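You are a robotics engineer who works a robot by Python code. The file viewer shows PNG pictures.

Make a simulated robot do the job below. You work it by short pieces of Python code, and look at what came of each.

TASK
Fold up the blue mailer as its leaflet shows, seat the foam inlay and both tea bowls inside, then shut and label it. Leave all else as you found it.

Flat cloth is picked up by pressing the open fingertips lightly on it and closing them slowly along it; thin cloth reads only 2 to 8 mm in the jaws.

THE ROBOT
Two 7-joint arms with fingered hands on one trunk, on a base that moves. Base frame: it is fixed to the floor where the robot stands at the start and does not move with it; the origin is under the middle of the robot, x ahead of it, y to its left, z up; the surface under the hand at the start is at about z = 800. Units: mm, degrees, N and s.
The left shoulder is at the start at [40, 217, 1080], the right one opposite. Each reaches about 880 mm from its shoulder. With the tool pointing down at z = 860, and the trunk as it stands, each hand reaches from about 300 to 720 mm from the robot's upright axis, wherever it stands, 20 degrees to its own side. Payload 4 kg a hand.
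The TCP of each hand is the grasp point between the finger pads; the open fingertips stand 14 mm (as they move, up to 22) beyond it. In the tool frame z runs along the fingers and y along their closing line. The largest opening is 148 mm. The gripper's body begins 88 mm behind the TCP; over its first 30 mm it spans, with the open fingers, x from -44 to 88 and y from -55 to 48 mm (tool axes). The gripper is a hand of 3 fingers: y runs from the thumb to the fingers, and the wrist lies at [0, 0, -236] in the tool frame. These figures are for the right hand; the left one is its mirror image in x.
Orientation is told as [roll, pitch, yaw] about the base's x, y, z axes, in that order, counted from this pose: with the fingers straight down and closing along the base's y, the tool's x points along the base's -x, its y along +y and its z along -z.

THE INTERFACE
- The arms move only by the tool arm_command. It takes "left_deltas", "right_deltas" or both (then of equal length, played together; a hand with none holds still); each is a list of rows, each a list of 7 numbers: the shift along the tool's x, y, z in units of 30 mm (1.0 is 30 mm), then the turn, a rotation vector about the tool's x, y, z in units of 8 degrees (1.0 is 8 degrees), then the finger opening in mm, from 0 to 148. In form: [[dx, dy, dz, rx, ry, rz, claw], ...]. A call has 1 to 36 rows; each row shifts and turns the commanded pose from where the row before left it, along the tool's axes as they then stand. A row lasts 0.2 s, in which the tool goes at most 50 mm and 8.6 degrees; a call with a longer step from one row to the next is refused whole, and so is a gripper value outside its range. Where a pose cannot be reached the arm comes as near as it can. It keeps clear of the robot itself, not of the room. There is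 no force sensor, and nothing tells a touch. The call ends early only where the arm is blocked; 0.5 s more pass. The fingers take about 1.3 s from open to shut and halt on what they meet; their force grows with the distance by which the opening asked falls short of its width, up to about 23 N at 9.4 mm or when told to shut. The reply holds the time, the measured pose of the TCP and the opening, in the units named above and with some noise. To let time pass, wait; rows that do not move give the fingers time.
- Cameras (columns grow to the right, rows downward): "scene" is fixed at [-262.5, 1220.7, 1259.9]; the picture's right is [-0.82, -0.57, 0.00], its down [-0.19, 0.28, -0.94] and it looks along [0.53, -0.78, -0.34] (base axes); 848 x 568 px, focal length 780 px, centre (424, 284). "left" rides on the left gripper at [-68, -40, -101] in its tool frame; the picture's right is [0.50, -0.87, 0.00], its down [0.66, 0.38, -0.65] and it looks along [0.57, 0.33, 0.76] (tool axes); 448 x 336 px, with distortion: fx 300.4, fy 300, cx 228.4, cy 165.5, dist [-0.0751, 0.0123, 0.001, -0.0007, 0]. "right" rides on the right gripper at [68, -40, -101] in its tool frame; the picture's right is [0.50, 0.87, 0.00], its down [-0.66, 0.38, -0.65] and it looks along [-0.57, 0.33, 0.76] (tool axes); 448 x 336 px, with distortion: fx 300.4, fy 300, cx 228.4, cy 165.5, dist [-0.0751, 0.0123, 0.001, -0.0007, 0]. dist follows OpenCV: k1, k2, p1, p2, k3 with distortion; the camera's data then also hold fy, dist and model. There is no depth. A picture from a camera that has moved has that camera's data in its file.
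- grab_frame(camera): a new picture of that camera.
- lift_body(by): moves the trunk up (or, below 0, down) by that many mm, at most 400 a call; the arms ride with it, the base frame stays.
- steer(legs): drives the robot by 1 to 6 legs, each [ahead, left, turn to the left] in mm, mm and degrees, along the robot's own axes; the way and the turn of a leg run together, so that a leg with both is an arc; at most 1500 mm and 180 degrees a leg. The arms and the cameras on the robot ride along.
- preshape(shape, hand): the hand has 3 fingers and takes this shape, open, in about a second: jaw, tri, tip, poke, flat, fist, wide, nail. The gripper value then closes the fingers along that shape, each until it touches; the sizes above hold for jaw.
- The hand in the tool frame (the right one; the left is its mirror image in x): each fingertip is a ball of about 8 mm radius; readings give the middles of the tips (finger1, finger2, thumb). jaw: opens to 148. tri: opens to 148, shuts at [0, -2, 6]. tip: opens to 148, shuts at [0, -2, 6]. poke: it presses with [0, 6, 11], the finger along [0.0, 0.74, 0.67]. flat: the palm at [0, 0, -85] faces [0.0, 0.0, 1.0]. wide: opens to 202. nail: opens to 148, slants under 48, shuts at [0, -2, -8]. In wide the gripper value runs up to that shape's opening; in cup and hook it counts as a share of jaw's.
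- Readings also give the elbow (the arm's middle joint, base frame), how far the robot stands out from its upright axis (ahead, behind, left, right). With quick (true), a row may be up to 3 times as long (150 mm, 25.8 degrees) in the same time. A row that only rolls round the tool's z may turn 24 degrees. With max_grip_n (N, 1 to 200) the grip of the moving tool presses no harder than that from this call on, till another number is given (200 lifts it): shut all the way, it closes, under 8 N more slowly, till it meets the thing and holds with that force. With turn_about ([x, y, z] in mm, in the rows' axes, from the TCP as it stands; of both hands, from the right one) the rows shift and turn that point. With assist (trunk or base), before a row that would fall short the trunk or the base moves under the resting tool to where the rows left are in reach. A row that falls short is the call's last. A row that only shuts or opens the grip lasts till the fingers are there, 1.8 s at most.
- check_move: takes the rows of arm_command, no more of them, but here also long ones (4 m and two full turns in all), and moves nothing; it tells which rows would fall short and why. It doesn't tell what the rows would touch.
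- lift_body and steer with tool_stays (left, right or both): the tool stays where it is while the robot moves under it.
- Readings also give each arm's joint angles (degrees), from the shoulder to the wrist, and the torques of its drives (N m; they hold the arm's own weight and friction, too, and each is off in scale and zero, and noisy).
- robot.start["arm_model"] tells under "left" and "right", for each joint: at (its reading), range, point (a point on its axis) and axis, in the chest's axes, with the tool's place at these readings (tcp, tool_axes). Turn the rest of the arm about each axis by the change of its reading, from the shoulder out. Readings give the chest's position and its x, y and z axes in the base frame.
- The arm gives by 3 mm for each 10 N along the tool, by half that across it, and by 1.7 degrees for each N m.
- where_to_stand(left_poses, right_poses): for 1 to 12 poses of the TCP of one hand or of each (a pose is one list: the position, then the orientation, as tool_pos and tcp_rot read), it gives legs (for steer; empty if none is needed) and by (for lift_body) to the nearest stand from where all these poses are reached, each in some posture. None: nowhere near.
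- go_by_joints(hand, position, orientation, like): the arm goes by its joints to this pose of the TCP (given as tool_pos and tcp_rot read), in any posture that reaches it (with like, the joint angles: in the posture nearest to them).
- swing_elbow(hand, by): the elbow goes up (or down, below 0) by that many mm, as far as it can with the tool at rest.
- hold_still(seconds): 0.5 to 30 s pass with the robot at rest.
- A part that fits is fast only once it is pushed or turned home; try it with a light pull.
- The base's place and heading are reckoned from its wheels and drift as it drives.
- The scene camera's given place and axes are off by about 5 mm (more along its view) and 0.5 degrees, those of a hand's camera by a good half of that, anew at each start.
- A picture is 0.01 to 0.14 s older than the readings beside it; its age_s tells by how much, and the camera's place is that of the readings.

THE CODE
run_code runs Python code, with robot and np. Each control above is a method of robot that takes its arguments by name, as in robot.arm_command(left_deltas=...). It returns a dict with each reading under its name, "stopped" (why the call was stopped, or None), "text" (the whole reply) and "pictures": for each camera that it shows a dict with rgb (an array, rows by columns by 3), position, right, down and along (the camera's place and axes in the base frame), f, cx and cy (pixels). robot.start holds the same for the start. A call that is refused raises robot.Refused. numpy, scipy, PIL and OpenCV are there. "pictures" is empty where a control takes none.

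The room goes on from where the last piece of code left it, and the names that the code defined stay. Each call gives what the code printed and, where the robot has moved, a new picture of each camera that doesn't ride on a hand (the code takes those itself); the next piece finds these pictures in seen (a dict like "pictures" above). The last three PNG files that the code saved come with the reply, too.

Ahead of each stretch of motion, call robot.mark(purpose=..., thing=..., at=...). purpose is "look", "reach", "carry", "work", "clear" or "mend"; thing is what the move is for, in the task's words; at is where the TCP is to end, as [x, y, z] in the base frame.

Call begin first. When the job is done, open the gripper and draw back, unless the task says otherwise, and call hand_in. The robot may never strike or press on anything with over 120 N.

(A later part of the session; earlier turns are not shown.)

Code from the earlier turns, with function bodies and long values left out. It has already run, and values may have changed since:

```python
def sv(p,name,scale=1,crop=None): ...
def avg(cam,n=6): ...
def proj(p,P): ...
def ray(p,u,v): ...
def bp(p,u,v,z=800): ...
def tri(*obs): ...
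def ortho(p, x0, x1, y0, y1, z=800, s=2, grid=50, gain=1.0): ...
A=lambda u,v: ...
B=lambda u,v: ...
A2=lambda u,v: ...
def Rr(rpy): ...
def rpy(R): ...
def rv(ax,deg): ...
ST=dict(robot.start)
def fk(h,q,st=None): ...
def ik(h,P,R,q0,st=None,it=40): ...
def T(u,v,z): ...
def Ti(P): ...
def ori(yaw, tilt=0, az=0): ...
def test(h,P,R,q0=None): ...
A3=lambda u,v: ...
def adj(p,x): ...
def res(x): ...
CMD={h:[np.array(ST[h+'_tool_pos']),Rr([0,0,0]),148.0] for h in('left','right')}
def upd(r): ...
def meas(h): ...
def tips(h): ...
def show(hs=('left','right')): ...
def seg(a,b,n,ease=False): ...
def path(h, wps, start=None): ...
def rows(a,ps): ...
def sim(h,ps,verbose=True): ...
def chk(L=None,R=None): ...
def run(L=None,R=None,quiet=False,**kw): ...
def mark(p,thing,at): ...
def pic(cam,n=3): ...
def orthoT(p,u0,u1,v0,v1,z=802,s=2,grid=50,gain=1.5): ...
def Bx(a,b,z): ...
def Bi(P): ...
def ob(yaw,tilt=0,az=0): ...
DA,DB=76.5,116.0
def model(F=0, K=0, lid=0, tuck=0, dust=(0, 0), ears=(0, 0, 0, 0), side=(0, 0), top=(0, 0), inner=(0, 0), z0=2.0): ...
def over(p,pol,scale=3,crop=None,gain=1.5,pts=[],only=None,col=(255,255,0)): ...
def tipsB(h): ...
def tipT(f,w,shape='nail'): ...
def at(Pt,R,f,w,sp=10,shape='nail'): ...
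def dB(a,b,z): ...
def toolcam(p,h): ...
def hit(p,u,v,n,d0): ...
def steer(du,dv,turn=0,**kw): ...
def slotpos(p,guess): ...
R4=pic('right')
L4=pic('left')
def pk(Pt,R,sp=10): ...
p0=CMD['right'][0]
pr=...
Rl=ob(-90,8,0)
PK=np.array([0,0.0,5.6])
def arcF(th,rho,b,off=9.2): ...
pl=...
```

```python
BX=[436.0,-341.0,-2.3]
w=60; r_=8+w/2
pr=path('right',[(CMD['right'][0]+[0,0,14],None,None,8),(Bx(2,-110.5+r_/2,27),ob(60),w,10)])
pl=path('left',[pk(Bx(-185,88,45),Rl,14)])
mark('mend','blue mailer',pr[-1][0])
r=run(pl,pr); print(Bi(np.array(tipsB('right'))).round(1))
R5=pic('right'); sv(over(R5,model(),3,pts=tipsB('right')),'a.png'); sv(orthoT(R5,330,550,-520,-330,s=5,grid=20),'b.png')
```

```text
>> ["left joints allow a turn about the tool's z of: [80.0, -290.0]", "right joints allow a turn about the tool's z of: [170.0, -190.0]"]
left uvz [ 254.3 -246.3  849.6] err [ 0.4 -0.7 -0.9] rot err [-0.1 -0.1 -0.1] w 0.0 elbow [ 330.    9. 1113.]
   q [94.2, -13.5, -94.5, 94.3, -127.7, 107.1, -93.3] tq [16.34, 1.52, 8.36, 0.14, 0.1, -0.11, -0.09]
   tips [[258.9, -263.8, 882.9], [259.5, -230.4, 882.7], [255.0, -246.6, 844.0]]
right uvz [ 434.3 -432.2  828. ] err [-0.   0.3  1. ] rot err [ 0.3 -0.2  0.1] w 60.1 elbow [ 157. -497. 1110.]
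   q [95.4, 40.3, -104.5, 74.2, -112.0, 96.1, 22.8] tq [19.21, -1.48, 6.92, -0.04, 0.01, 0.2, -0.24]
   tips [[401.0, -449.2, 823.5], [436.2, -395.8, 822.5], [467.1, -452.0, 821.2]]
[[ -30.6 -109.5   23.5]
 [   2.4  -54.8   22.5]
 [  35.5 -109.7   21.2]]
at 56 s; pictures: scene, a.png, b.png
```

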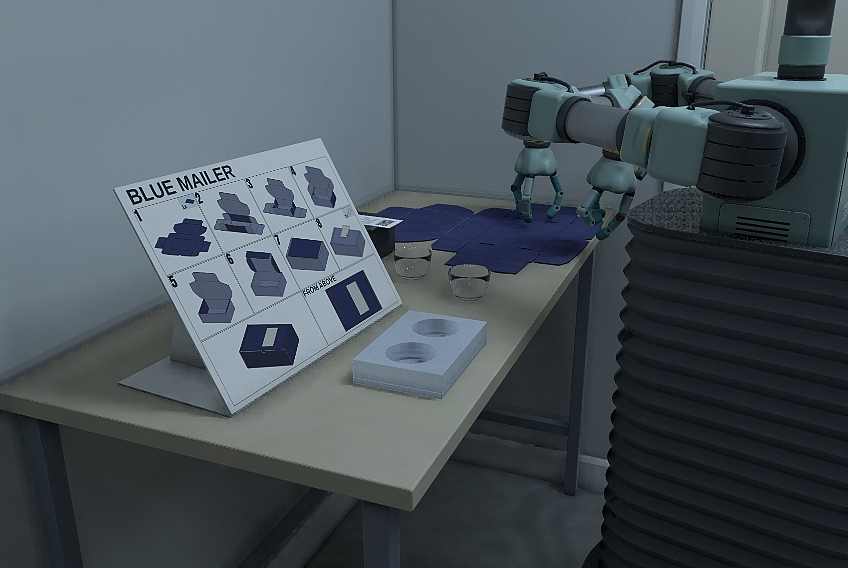

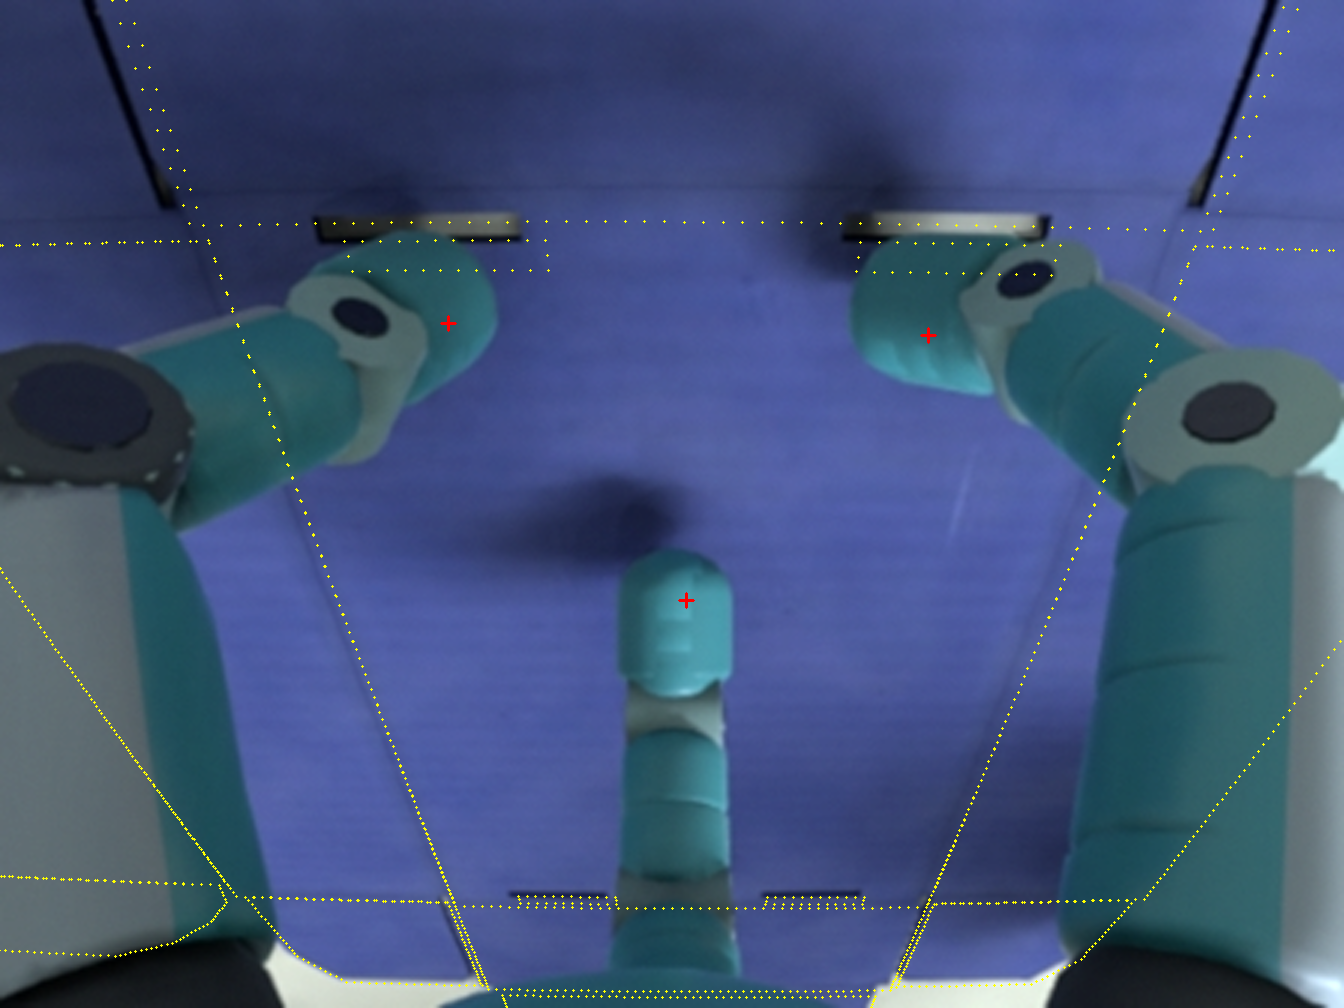

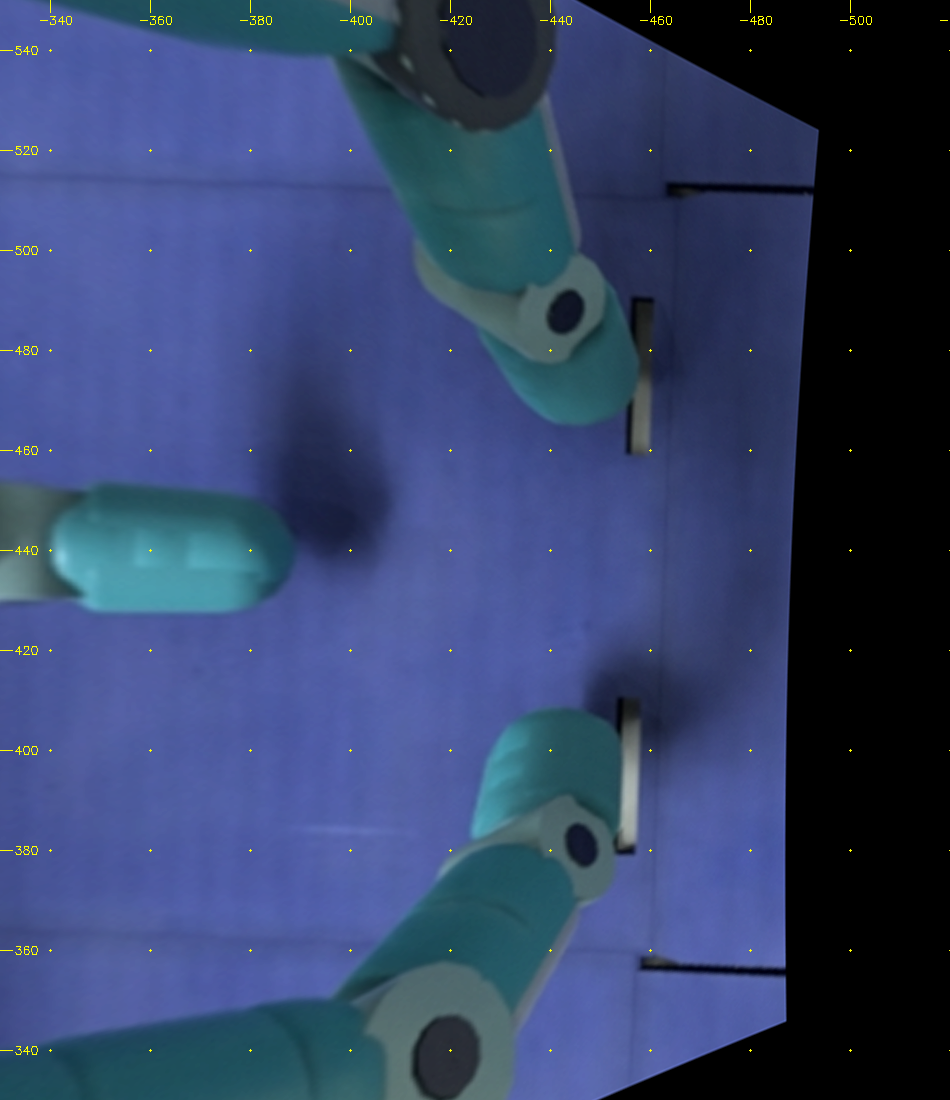

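```python
BX=[438.5,-345.0,-1.95]
pr=path('right',[(Bx(0,-112+r_/2,20),ob(60),w,6),(Bx(0,-112+r_/2,14),None,None,3),(Bx(-6,-109+r_/2,14),None,None,3),(Bx(-30,-105+r_/2,14),None,None,4)])
mark('carry','blue mailer',pr[-1][0])
r=run(R=pr); print(Bi(np.array(tipsB('right'))).round(1))
R5=pic('right'); sv(over(R5,model(),3,pts=tipsB('right')),'a.png'); sv(orthoT(R5,300,520,-520,-330,s=5,grid=20),'b.png')
```

```text
>> ["right joints allow a turn about the tool's z of: [170.0, -200.0]"]
right uvz [ 407.9 -429.1  819.2] err [2.3 0.9 5.2] rot err [ 0.2 -0.  -0. ] w 60.0 elbow [ 143. -514. 1105.]
   q [94.9, 44.4, -104.4, 82.4, -113.7, 94.9, 27.6] tq [15.31, -1.4, 5.3, 1.01, 0.28, 0.72, -0.12]
   tips [[374.5, -446.5, 813.1], [409.2, -392.1, 813.3], [440.7, -448.8, 812.3]]
[[ -60.5 -103.6   13.1]
 [ -27.7  -48.1   13.3]
 [   5.8 -103.7   12.3]]
at 59 s; pictures: scene, a.png, b.png
```

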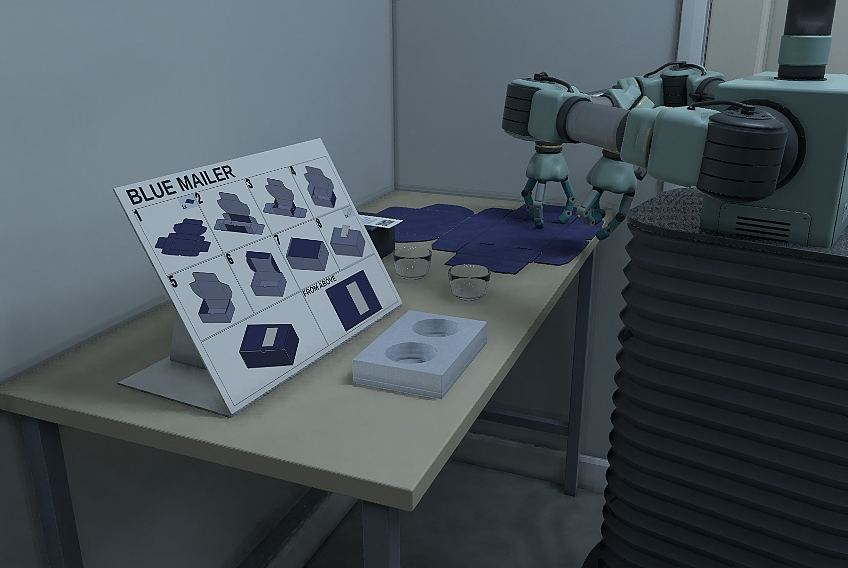

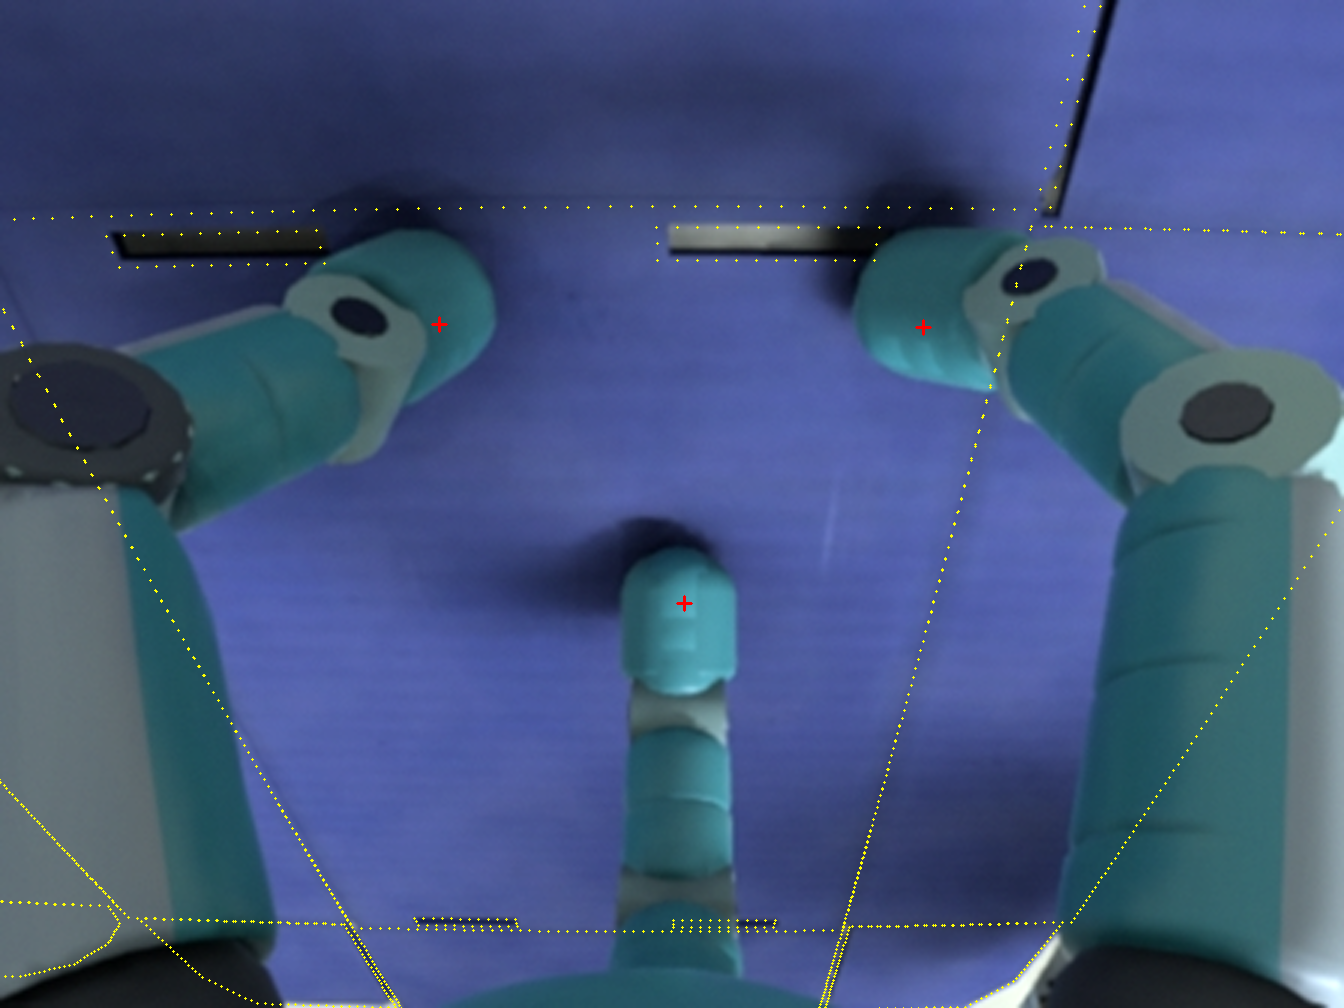

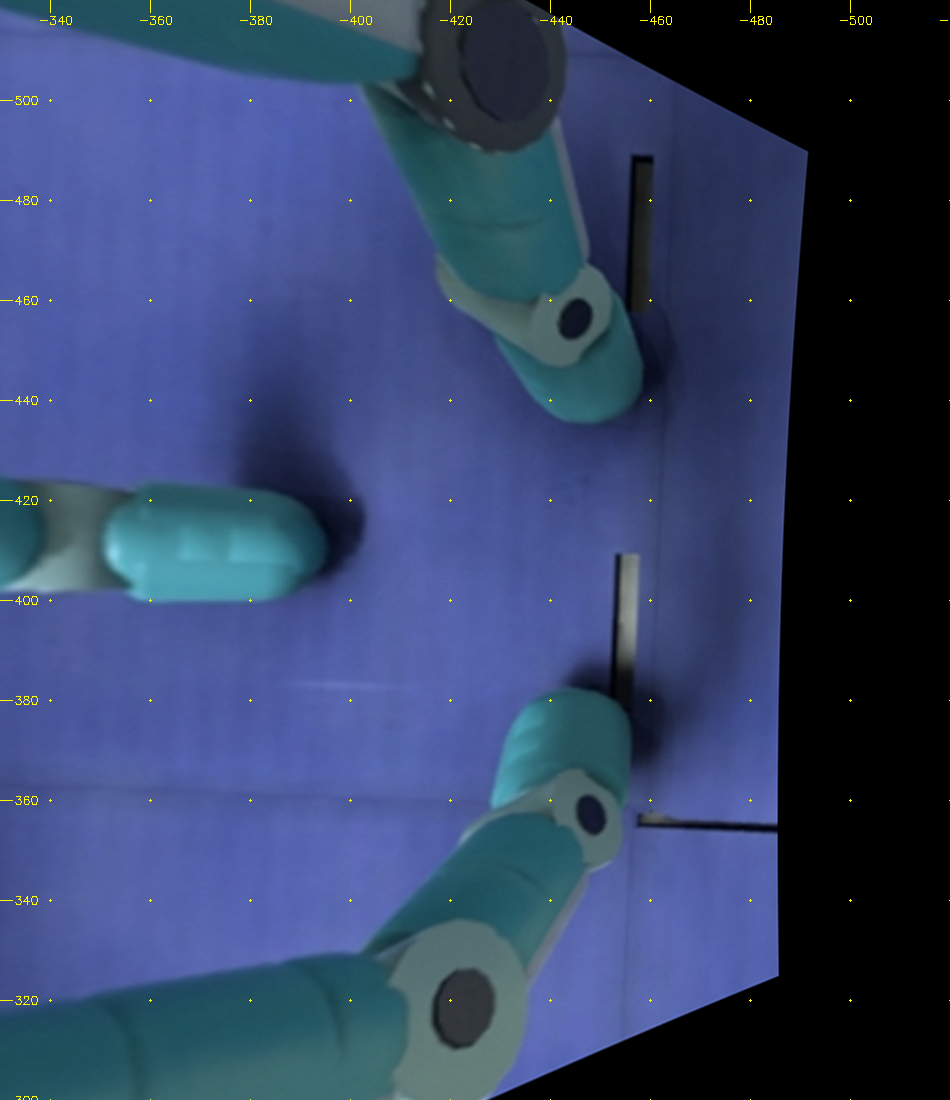

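```python
BX=[437.5,-344.5,-2.0]
Rv=ob(-90,0,0)
pl=path('left',[pk(Bx(-30,185,62),ob(-90,4,0),30),pk(Bx(84,208,36),Rv,25),pk(Bx(88,210,18),Rv,9),pk(Bx(87,210,10.5),Rv,4),pk(Bx(72,210,10.5),Rv,5),pk(Bx(24,212,10.5),Rv,7)])
pr=path('right',[(CMD['right'][0]+T(6,0,22),None,None,10),(Bx(25,-50,45),ob(80),90,12)])
chk(pl,pr)
mark('carry','blue mailer',pl[-1][0])
r=run(pl,pr); print(Bi(np.array(tipsB('left'))).round(1))
BX=[420.0,-350.0,5.5]
S5=pic('scene');sv(over(S5,model(),5,(380,150,660,300),1.8,pts=tipsB('left')+tipsB('right')),'c.png')
R5=pic('right'); sv(over(R5,model(),2),'a.png'); L5=pic('left'); sv(over(L5,model(),2),'b.png')
```

```text
left 28 rows; ik err 0.1 elbow v 28.0 127.0 z 1084.0 end [ 376.  127. 1088.] q [  91.    7.  -99.   70. -117.   99. -136.]
   every row is in reach
right 9 rows; ik err 0.2 elbow v -512.0 -466.0 z 1105.0 end [ 193. -466. 1119.] q [  97.   33. -106.   68. -110.   97.    3.]
   every row is in reach
>> ["left joints allow a turn about the tool's z of: [40.0, -330.0]", "right joints allow a turn about the tool's z of: [190.0, -170.0]"]
left uvz [ 471.1 -133.3  816. ] err [ 2.2  0.2 -0.1] rot err [-0.2  0.2 -0.1] w 0.0 elbow [ 379.  134. 1089.]
   q [91.2, 6.8, -97.9, 71.7, -117.1, 99.4, -135.0] tq [19.24, 1.14, 7.03, 0.78, 0.36, 0.04, -0.01]
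   tips [[479.9, -151.0, 848.3], [481.6, -117.7, 848.0], [471.0, -133.6, 810.4]]
right uvz [ 462.2 -394.9  847.6] err [1.5 0.4 2.6] rot err [ 0.4  0.  -0.2] w 88.4 elbow [ 188. -465. 1120.]
   q [98.0, 34.0, -105.5, 70.1, -109.7, 97.9, 3.8] tq [20.61, -2.7, 7.49, -0.02, 0.09, 0.25, -0.28]
   tips [[426.8, -434.4, 841.5], [445.6, -344.4, 843.5], [513.8, -405.7, 841.3]]
[[ 35.6 194.9  48.3]
 [ 36.1 228.2  48. ]
 [ 26.1 211.9  10.4]]
at 65 s; pictures: scene, c.png, a.png, b.png
```

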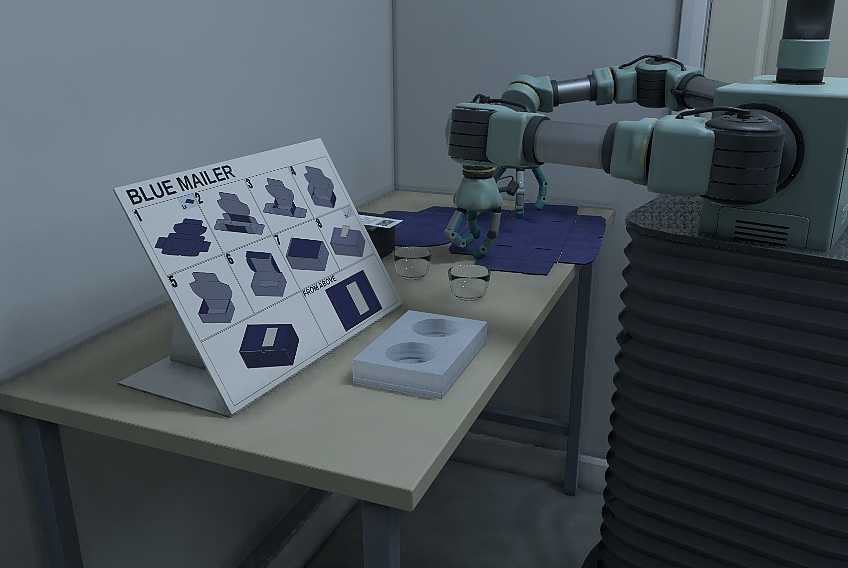

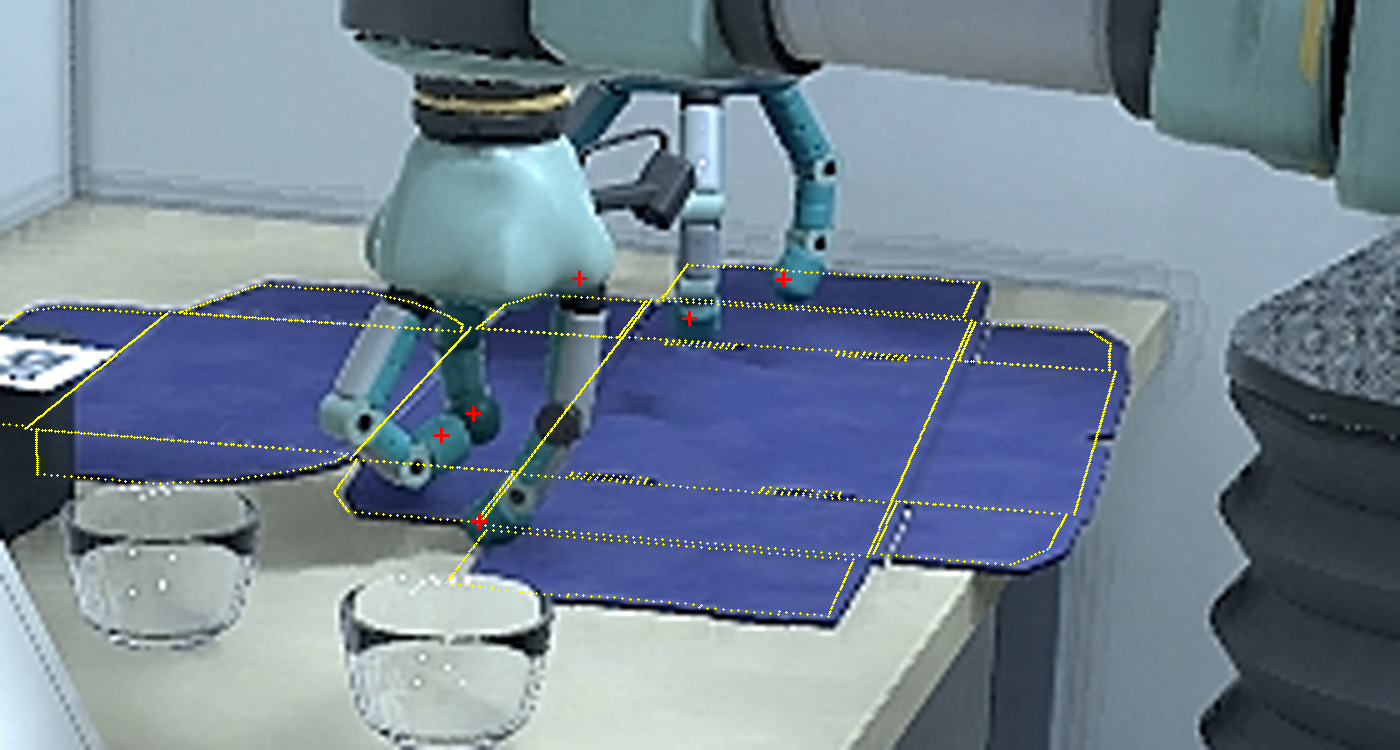

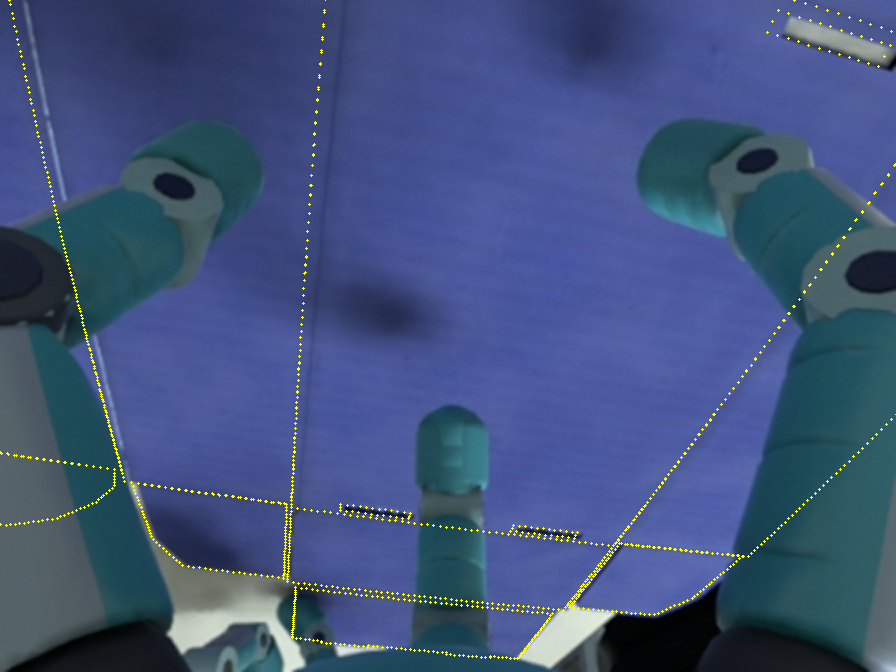

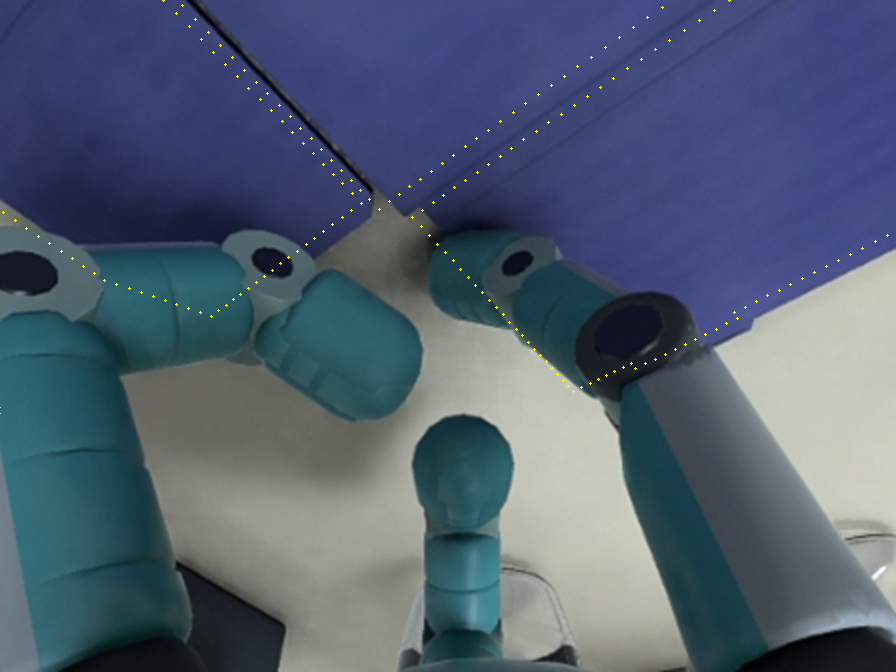

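```python
BX=[416.5,-348.0,5.5]
Rl=ob(-90,10,0)
pl=path('left',[pk(Bx(72,212,30),Rv,10),pk(Bx(-20,175,55),ob(-90,3,0),28),pk(Bx(-160,90,45),Rl,30),pk(Bx(-172,75,20),Rl,16),pk(Bx(-168,75,-9),Rl,12),pk(Bx(-150,75,-12),Rl,8)])
pr=path('right',[(Bx(58,-40,32),ob(90),90,10),(Bx(58,-40,20),None,None,5),(Bx(58,-40,9),None,None,3)])
chk(pl,pr)
mark('reach','blue mailer front wall',pl[-1][0])
r=run(pl,pr); print(Bi(np.array(tipsB('left'))).round(1))
S5=pic('scene');sv(over(S5,model(),7,(460,150,640,300),1.8,pts=tipsB('left')+tipsB('right')),'c.png')
L5=pic('left'); sv(over(L5,model(),2,pts=tipsB('left')),'b.png')
```

```text
left 20 rows; ik err 0.1 elbow v -34.0 133.0 z 1045.0 end [ 303.  -26. 1045.] q [  84.  -20.  -94.   80. -141.  112.  -97.]
   every row is in reach
right 11 rows; ik err 0.3 elbow v -461.0 -445.0 z 1095.0 end [ 211. -445. 1095.] q [  94.   29. -107.   63. -108.   94.  -14.]
   every row is in reach
>> ["left joints allow a turn about the tool's z of: [80.0, -280.0]", "right joints allow a turn about the tool's z of: [190.0, -160.0]"]
left uvz [ 259.  -285.9  793.5] err [-0.   1.9 -0. ] rot err [-0.3  0.2  0.1] w 0.0 elbow [ 303.  -29. 1070.]
   q [89.1, -20.7, -99.6, 81.2, -130.5, 103.1, -90.6] tq [16.23, 1.56, 7.51, 0.73, 0.03, -0.19, -0.06]
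   tips [[264.4, -302.8, 827.0], [261.6, -269.5, 826.7], [259.3, -285.5, 787.7]]
right uvz [ 478.3 -381.7  817.5] err [0.2 0.6 8.5] rot err [ 0.1  0.4 -0.1] w 89.3 elbow [ 211. -444. 1103.]
   q [94.9, 29.0, -106.8, 63.2, -108.3, 95.2, -14.5] tq [13.39, -2.06, 4.22, 0.2, 0.1, -0.56, -0.25]
   tips [[455.8, -429.6, 811.7], [447.4, -338.6, 812.1], [530.7, -376.4, 810.9]]
[[-147.1   59.6   27. ]
 [-146.6   93.    26.7]
 [-150.5   77.3  -12.3]]
at 70 s; pictures: scene, c.png, b.png
```

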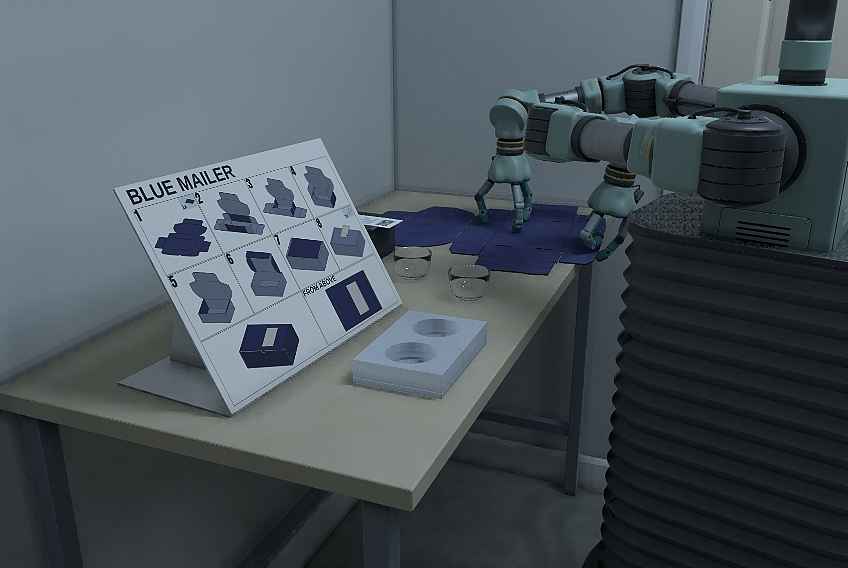

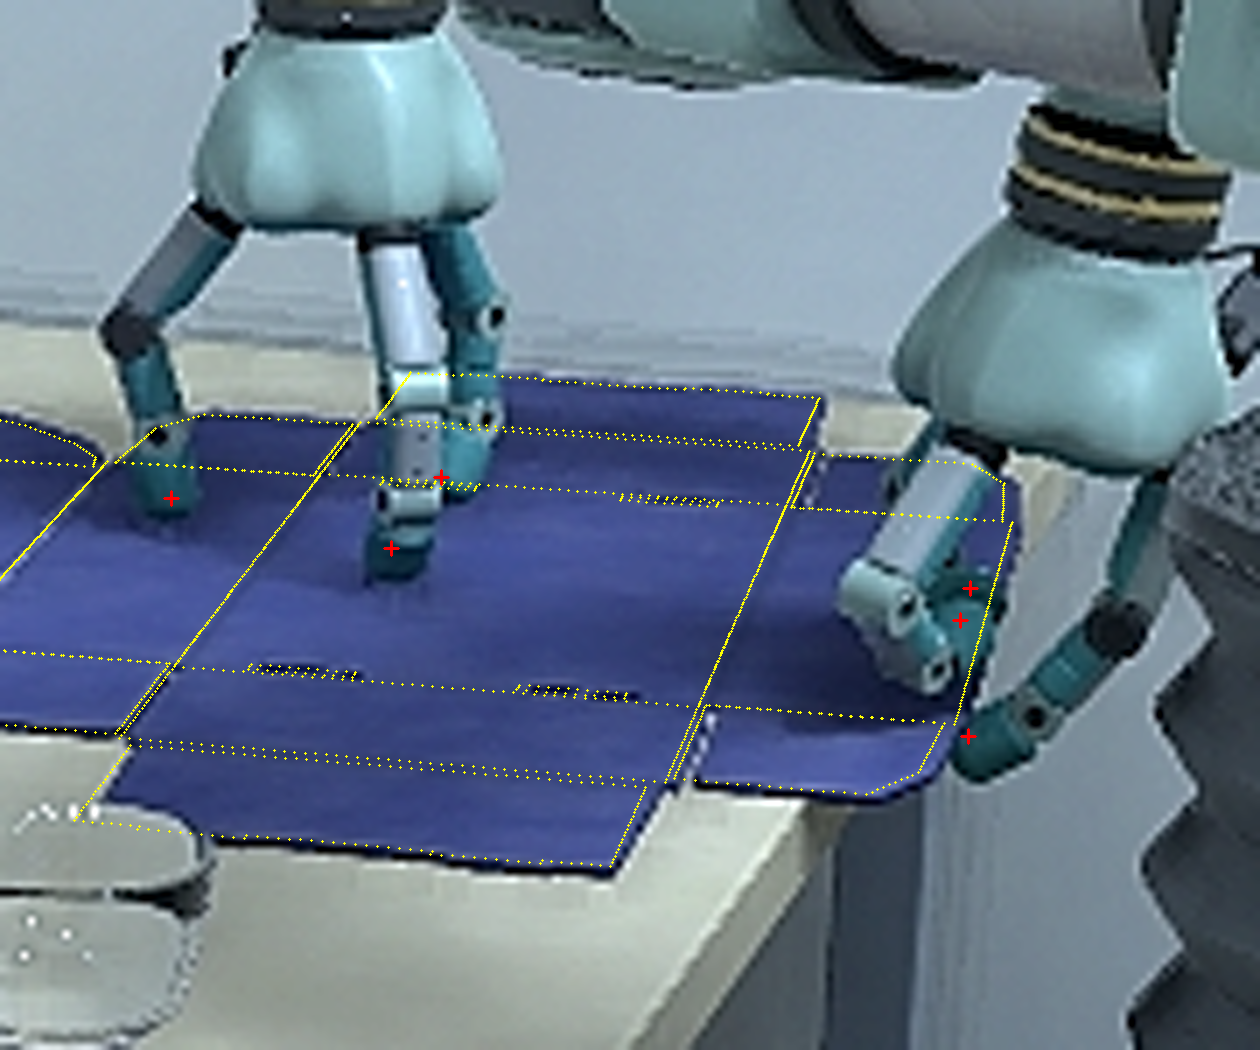

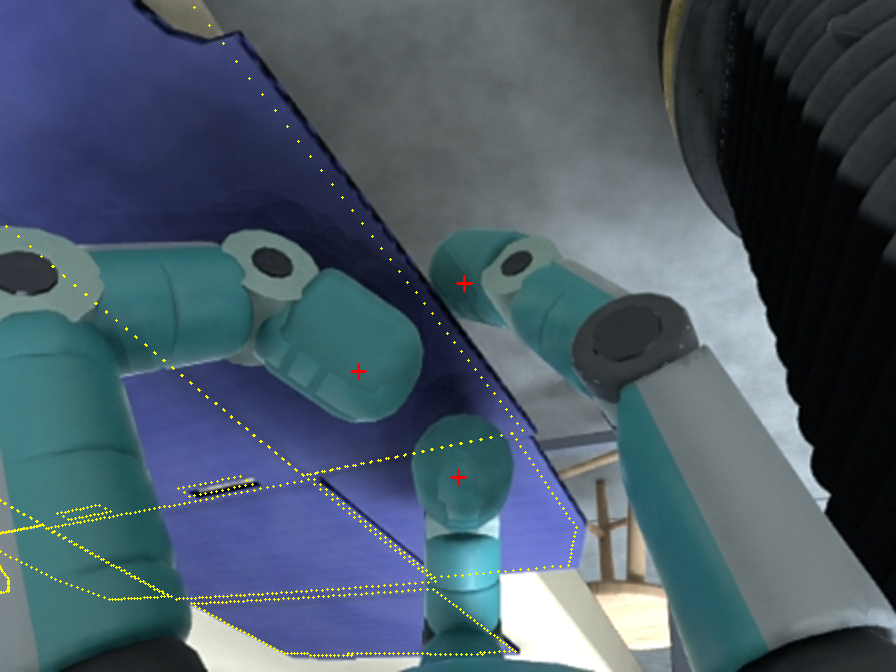

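```python
BX=[414.5,-347.5,5.5]
pl=path('left',[pk(arcF(t,rho,75),Rl,7) for t,rho in[(2,67),(8,64),(15,62),(22,61),(30,61),(37,61),(45,61),(52,61),(60,61)]])
mark('work','blue mailer front wall',pl[-1][0])
r=run(pl); print(Bi(np.array(tipsB('left'))).round(1)); show(['right'])
S5=pic('scene');sv(over(S5,model(F=60),7,(460,150,640,300),1.8,pts=tipsB('left')+tipsB('right')),'c.png')
L5=pic('left'); sv(over(L5,model(F=60),2,pts=tipsB('left')),'b.png');sv(over(pic('right'),model(F=60),2),'a.png')
```

```text
>> ["left joints allow a turn about the tool's z of: [80.0, -290.0]"]
left uvz [ 291.8 -284.1  851.5] err [-0.1 -0.2 -3.4] rot err [-0.1  0.1 -0.1] w 0.0 elbow [ 311.  -13. 1115.]
   q [95.1, -18.6, -95.8, 78.6, -126.9, 106.7, -98.3] tq [19.29, 4.39, 7.96, -1.26, -0.78, -0.29, -0.1]
   tips [[297.0, -301.1, 884.9], [294.4, -267.8, 884.8], [293.0, -284.7, 845.3]]
[[-112.5   57.4   84.9]
 [-111.9   90.8   84.8]
 [-114.9   74.1   45.3]]
right uvz [ 481.2 -380.3  818.7] err [3.1 2.  9.7] rot err [ 0.2  0.1 -0.5] w 89.4 elbow [ 212. -441. 1105.]
   q [94.5, 28.9, -106.5, 62.9, -108.2, 94.8, -14.2] tq [11.8, -0.68, 1.95, 0.93, 0.13, 0.4, -0.4]
   tips [[458.4, -428.5, 813.7], [450.6, -337.0, 813.2], [533.6, -375.4, 812.4]]
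at 74 s; pictures: scene, c.png, b.png, a.png
```

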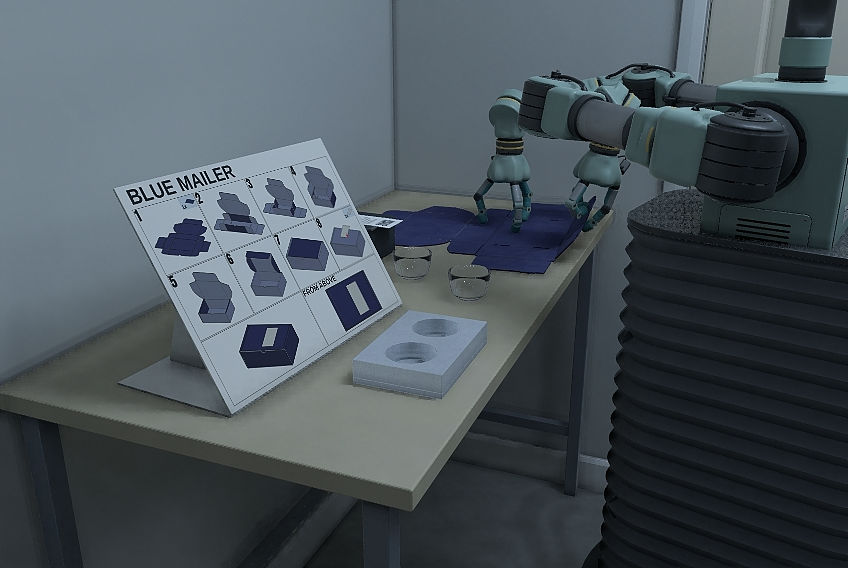

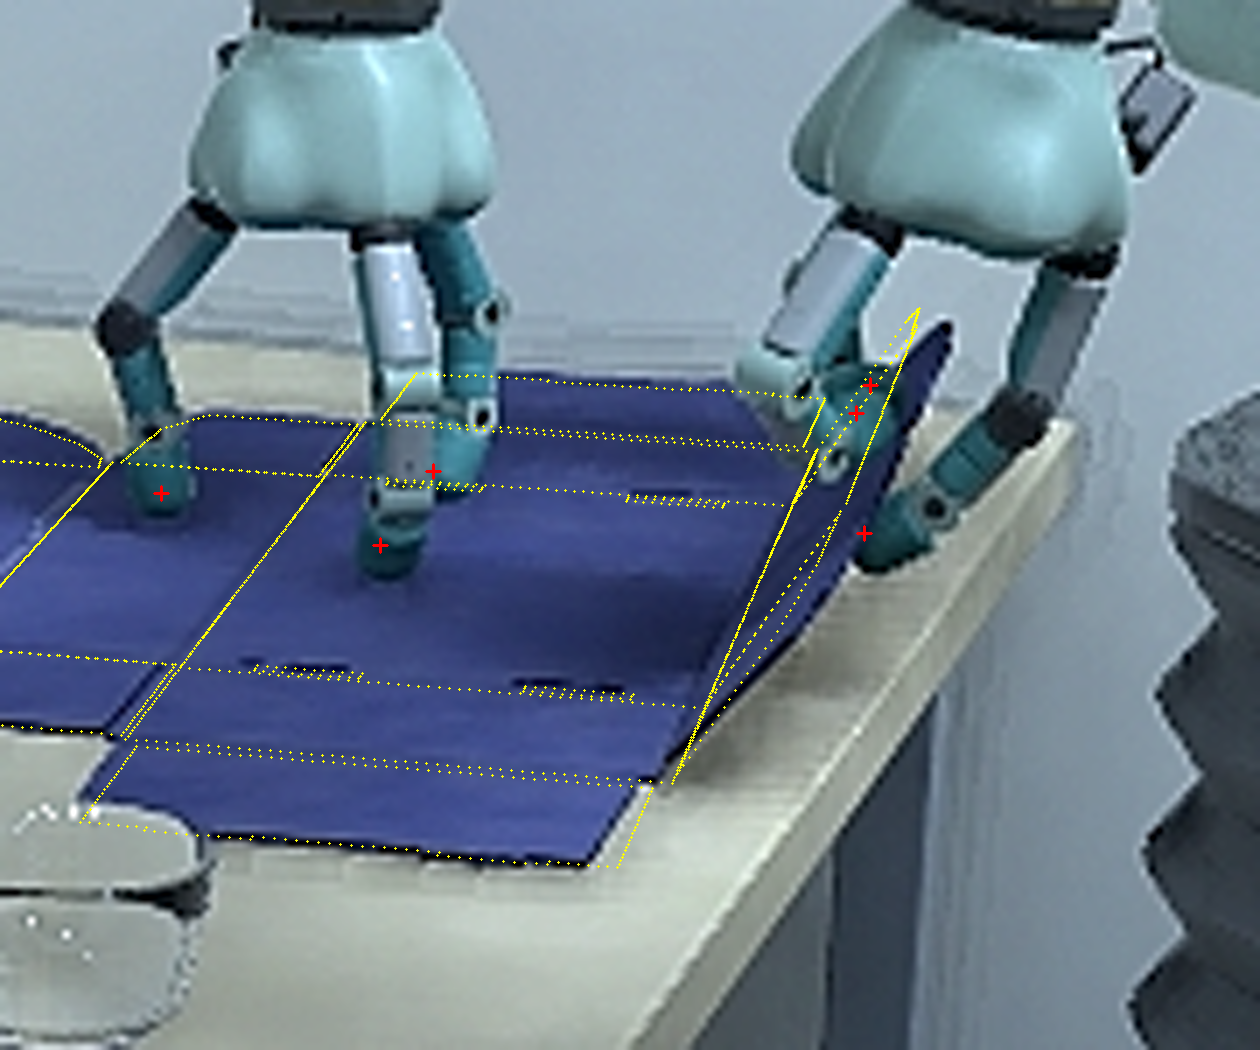

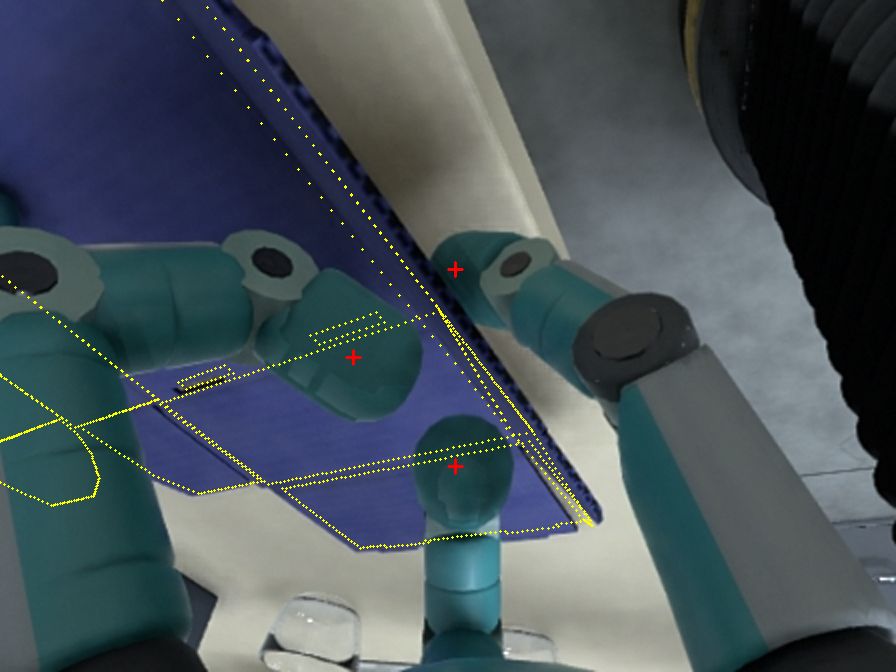

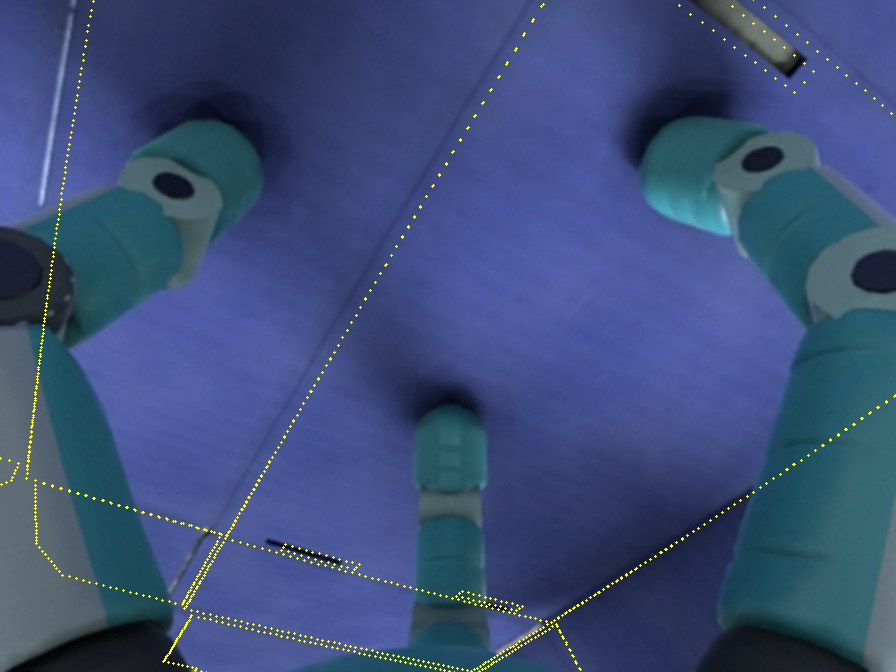

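```python
BX=[418.0,-347.5,5.0]
pr=path('right',[(CMD['right'][0]+[0,0,-6],None,None,3)])
wp=[]
for t in np.arange(60,121,7.5):
    s=min(1,(t-52)/40); Rk=rv(dB(1,0,0),-11*s)@Rl
    wp.append(pk(arcF(t,62+s,75-22*s),Rk,9))
pl=path('left',wp)
print(Bi(pl[-1][0]-236*pl[-1][1][:,2]).round())
chk(pl)
mark('work','blue mailer front wall',pl[-1][0])
r=run(pl,pr); print(Bi(np.array(tipsB('left'))).round(1))
S5=pic('scene');sv(over(S5,model(F=120),7,(460,150,640,300),1.8,pts=tipsB('left')+tipsB('right')),'c.png')
L5=pic('left'); sv(over(L5,model(F=120),2,pts=tipsB('left')),'b.png');sv(over(pic('right'),model(F=120),2),'a.png')
```

```text
[-95.  98. 294.]
left 13 rows; ik err 0.2 elbow v -10.0 20.0 z 1100.0 end [ 334.   20. 1100.] q [  92.  -11.  -92.   76. -129.   97. -102.]
   every row is in reach
>> ["left joints allow a turn about the tool's z of: [80.0, -290.0]", "right joints allow a turn about the tool's z of: [190.0, -160.0]"]
left uvz [ 357.7 -298.1  866.3] err [-1.8  0.3  0.5] rot err [-0.1 -0.1 -0.1] w 0.0 elbow [ 333.   21. 1103.]
   q [93.0, -11.6, -92.2, 77.0, -128.8, 96.4, -100.1] tq [19.11, 3.72, 6.88, -1.55, -0.85, -0.59, -0.13]
   tips [[362.3, -308.5, 902.5], [359.7, -275.8, 895.9], [359.1, -299.9, 860.4]]
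right uvz [ 480.9 -380.1  818.3] err [ 2.8  2.1 15.3] rot err [ 0.3  0.3 -0.2] w 90.5 elbow [ 211. -443. 1106.]
   q [94.3, 28.8, -106.5, 62.4, -108.1, 94.8, -14.8] tq [6.92, -2.24, 1.03, 1.88, 0.5, 0.23, -0.35]
   tips [[458.1, -427.8, 812.5], [449.6, -336.2, 811.9], [533.3, -374.9, 811.8]]
[[-52.1  43.7 102.5]
 [-51.8  76.5  95.9]
 [-54.6  52.6  60.4]]
at 78 s; pictures: scene, c.png, b.png, a.png
```

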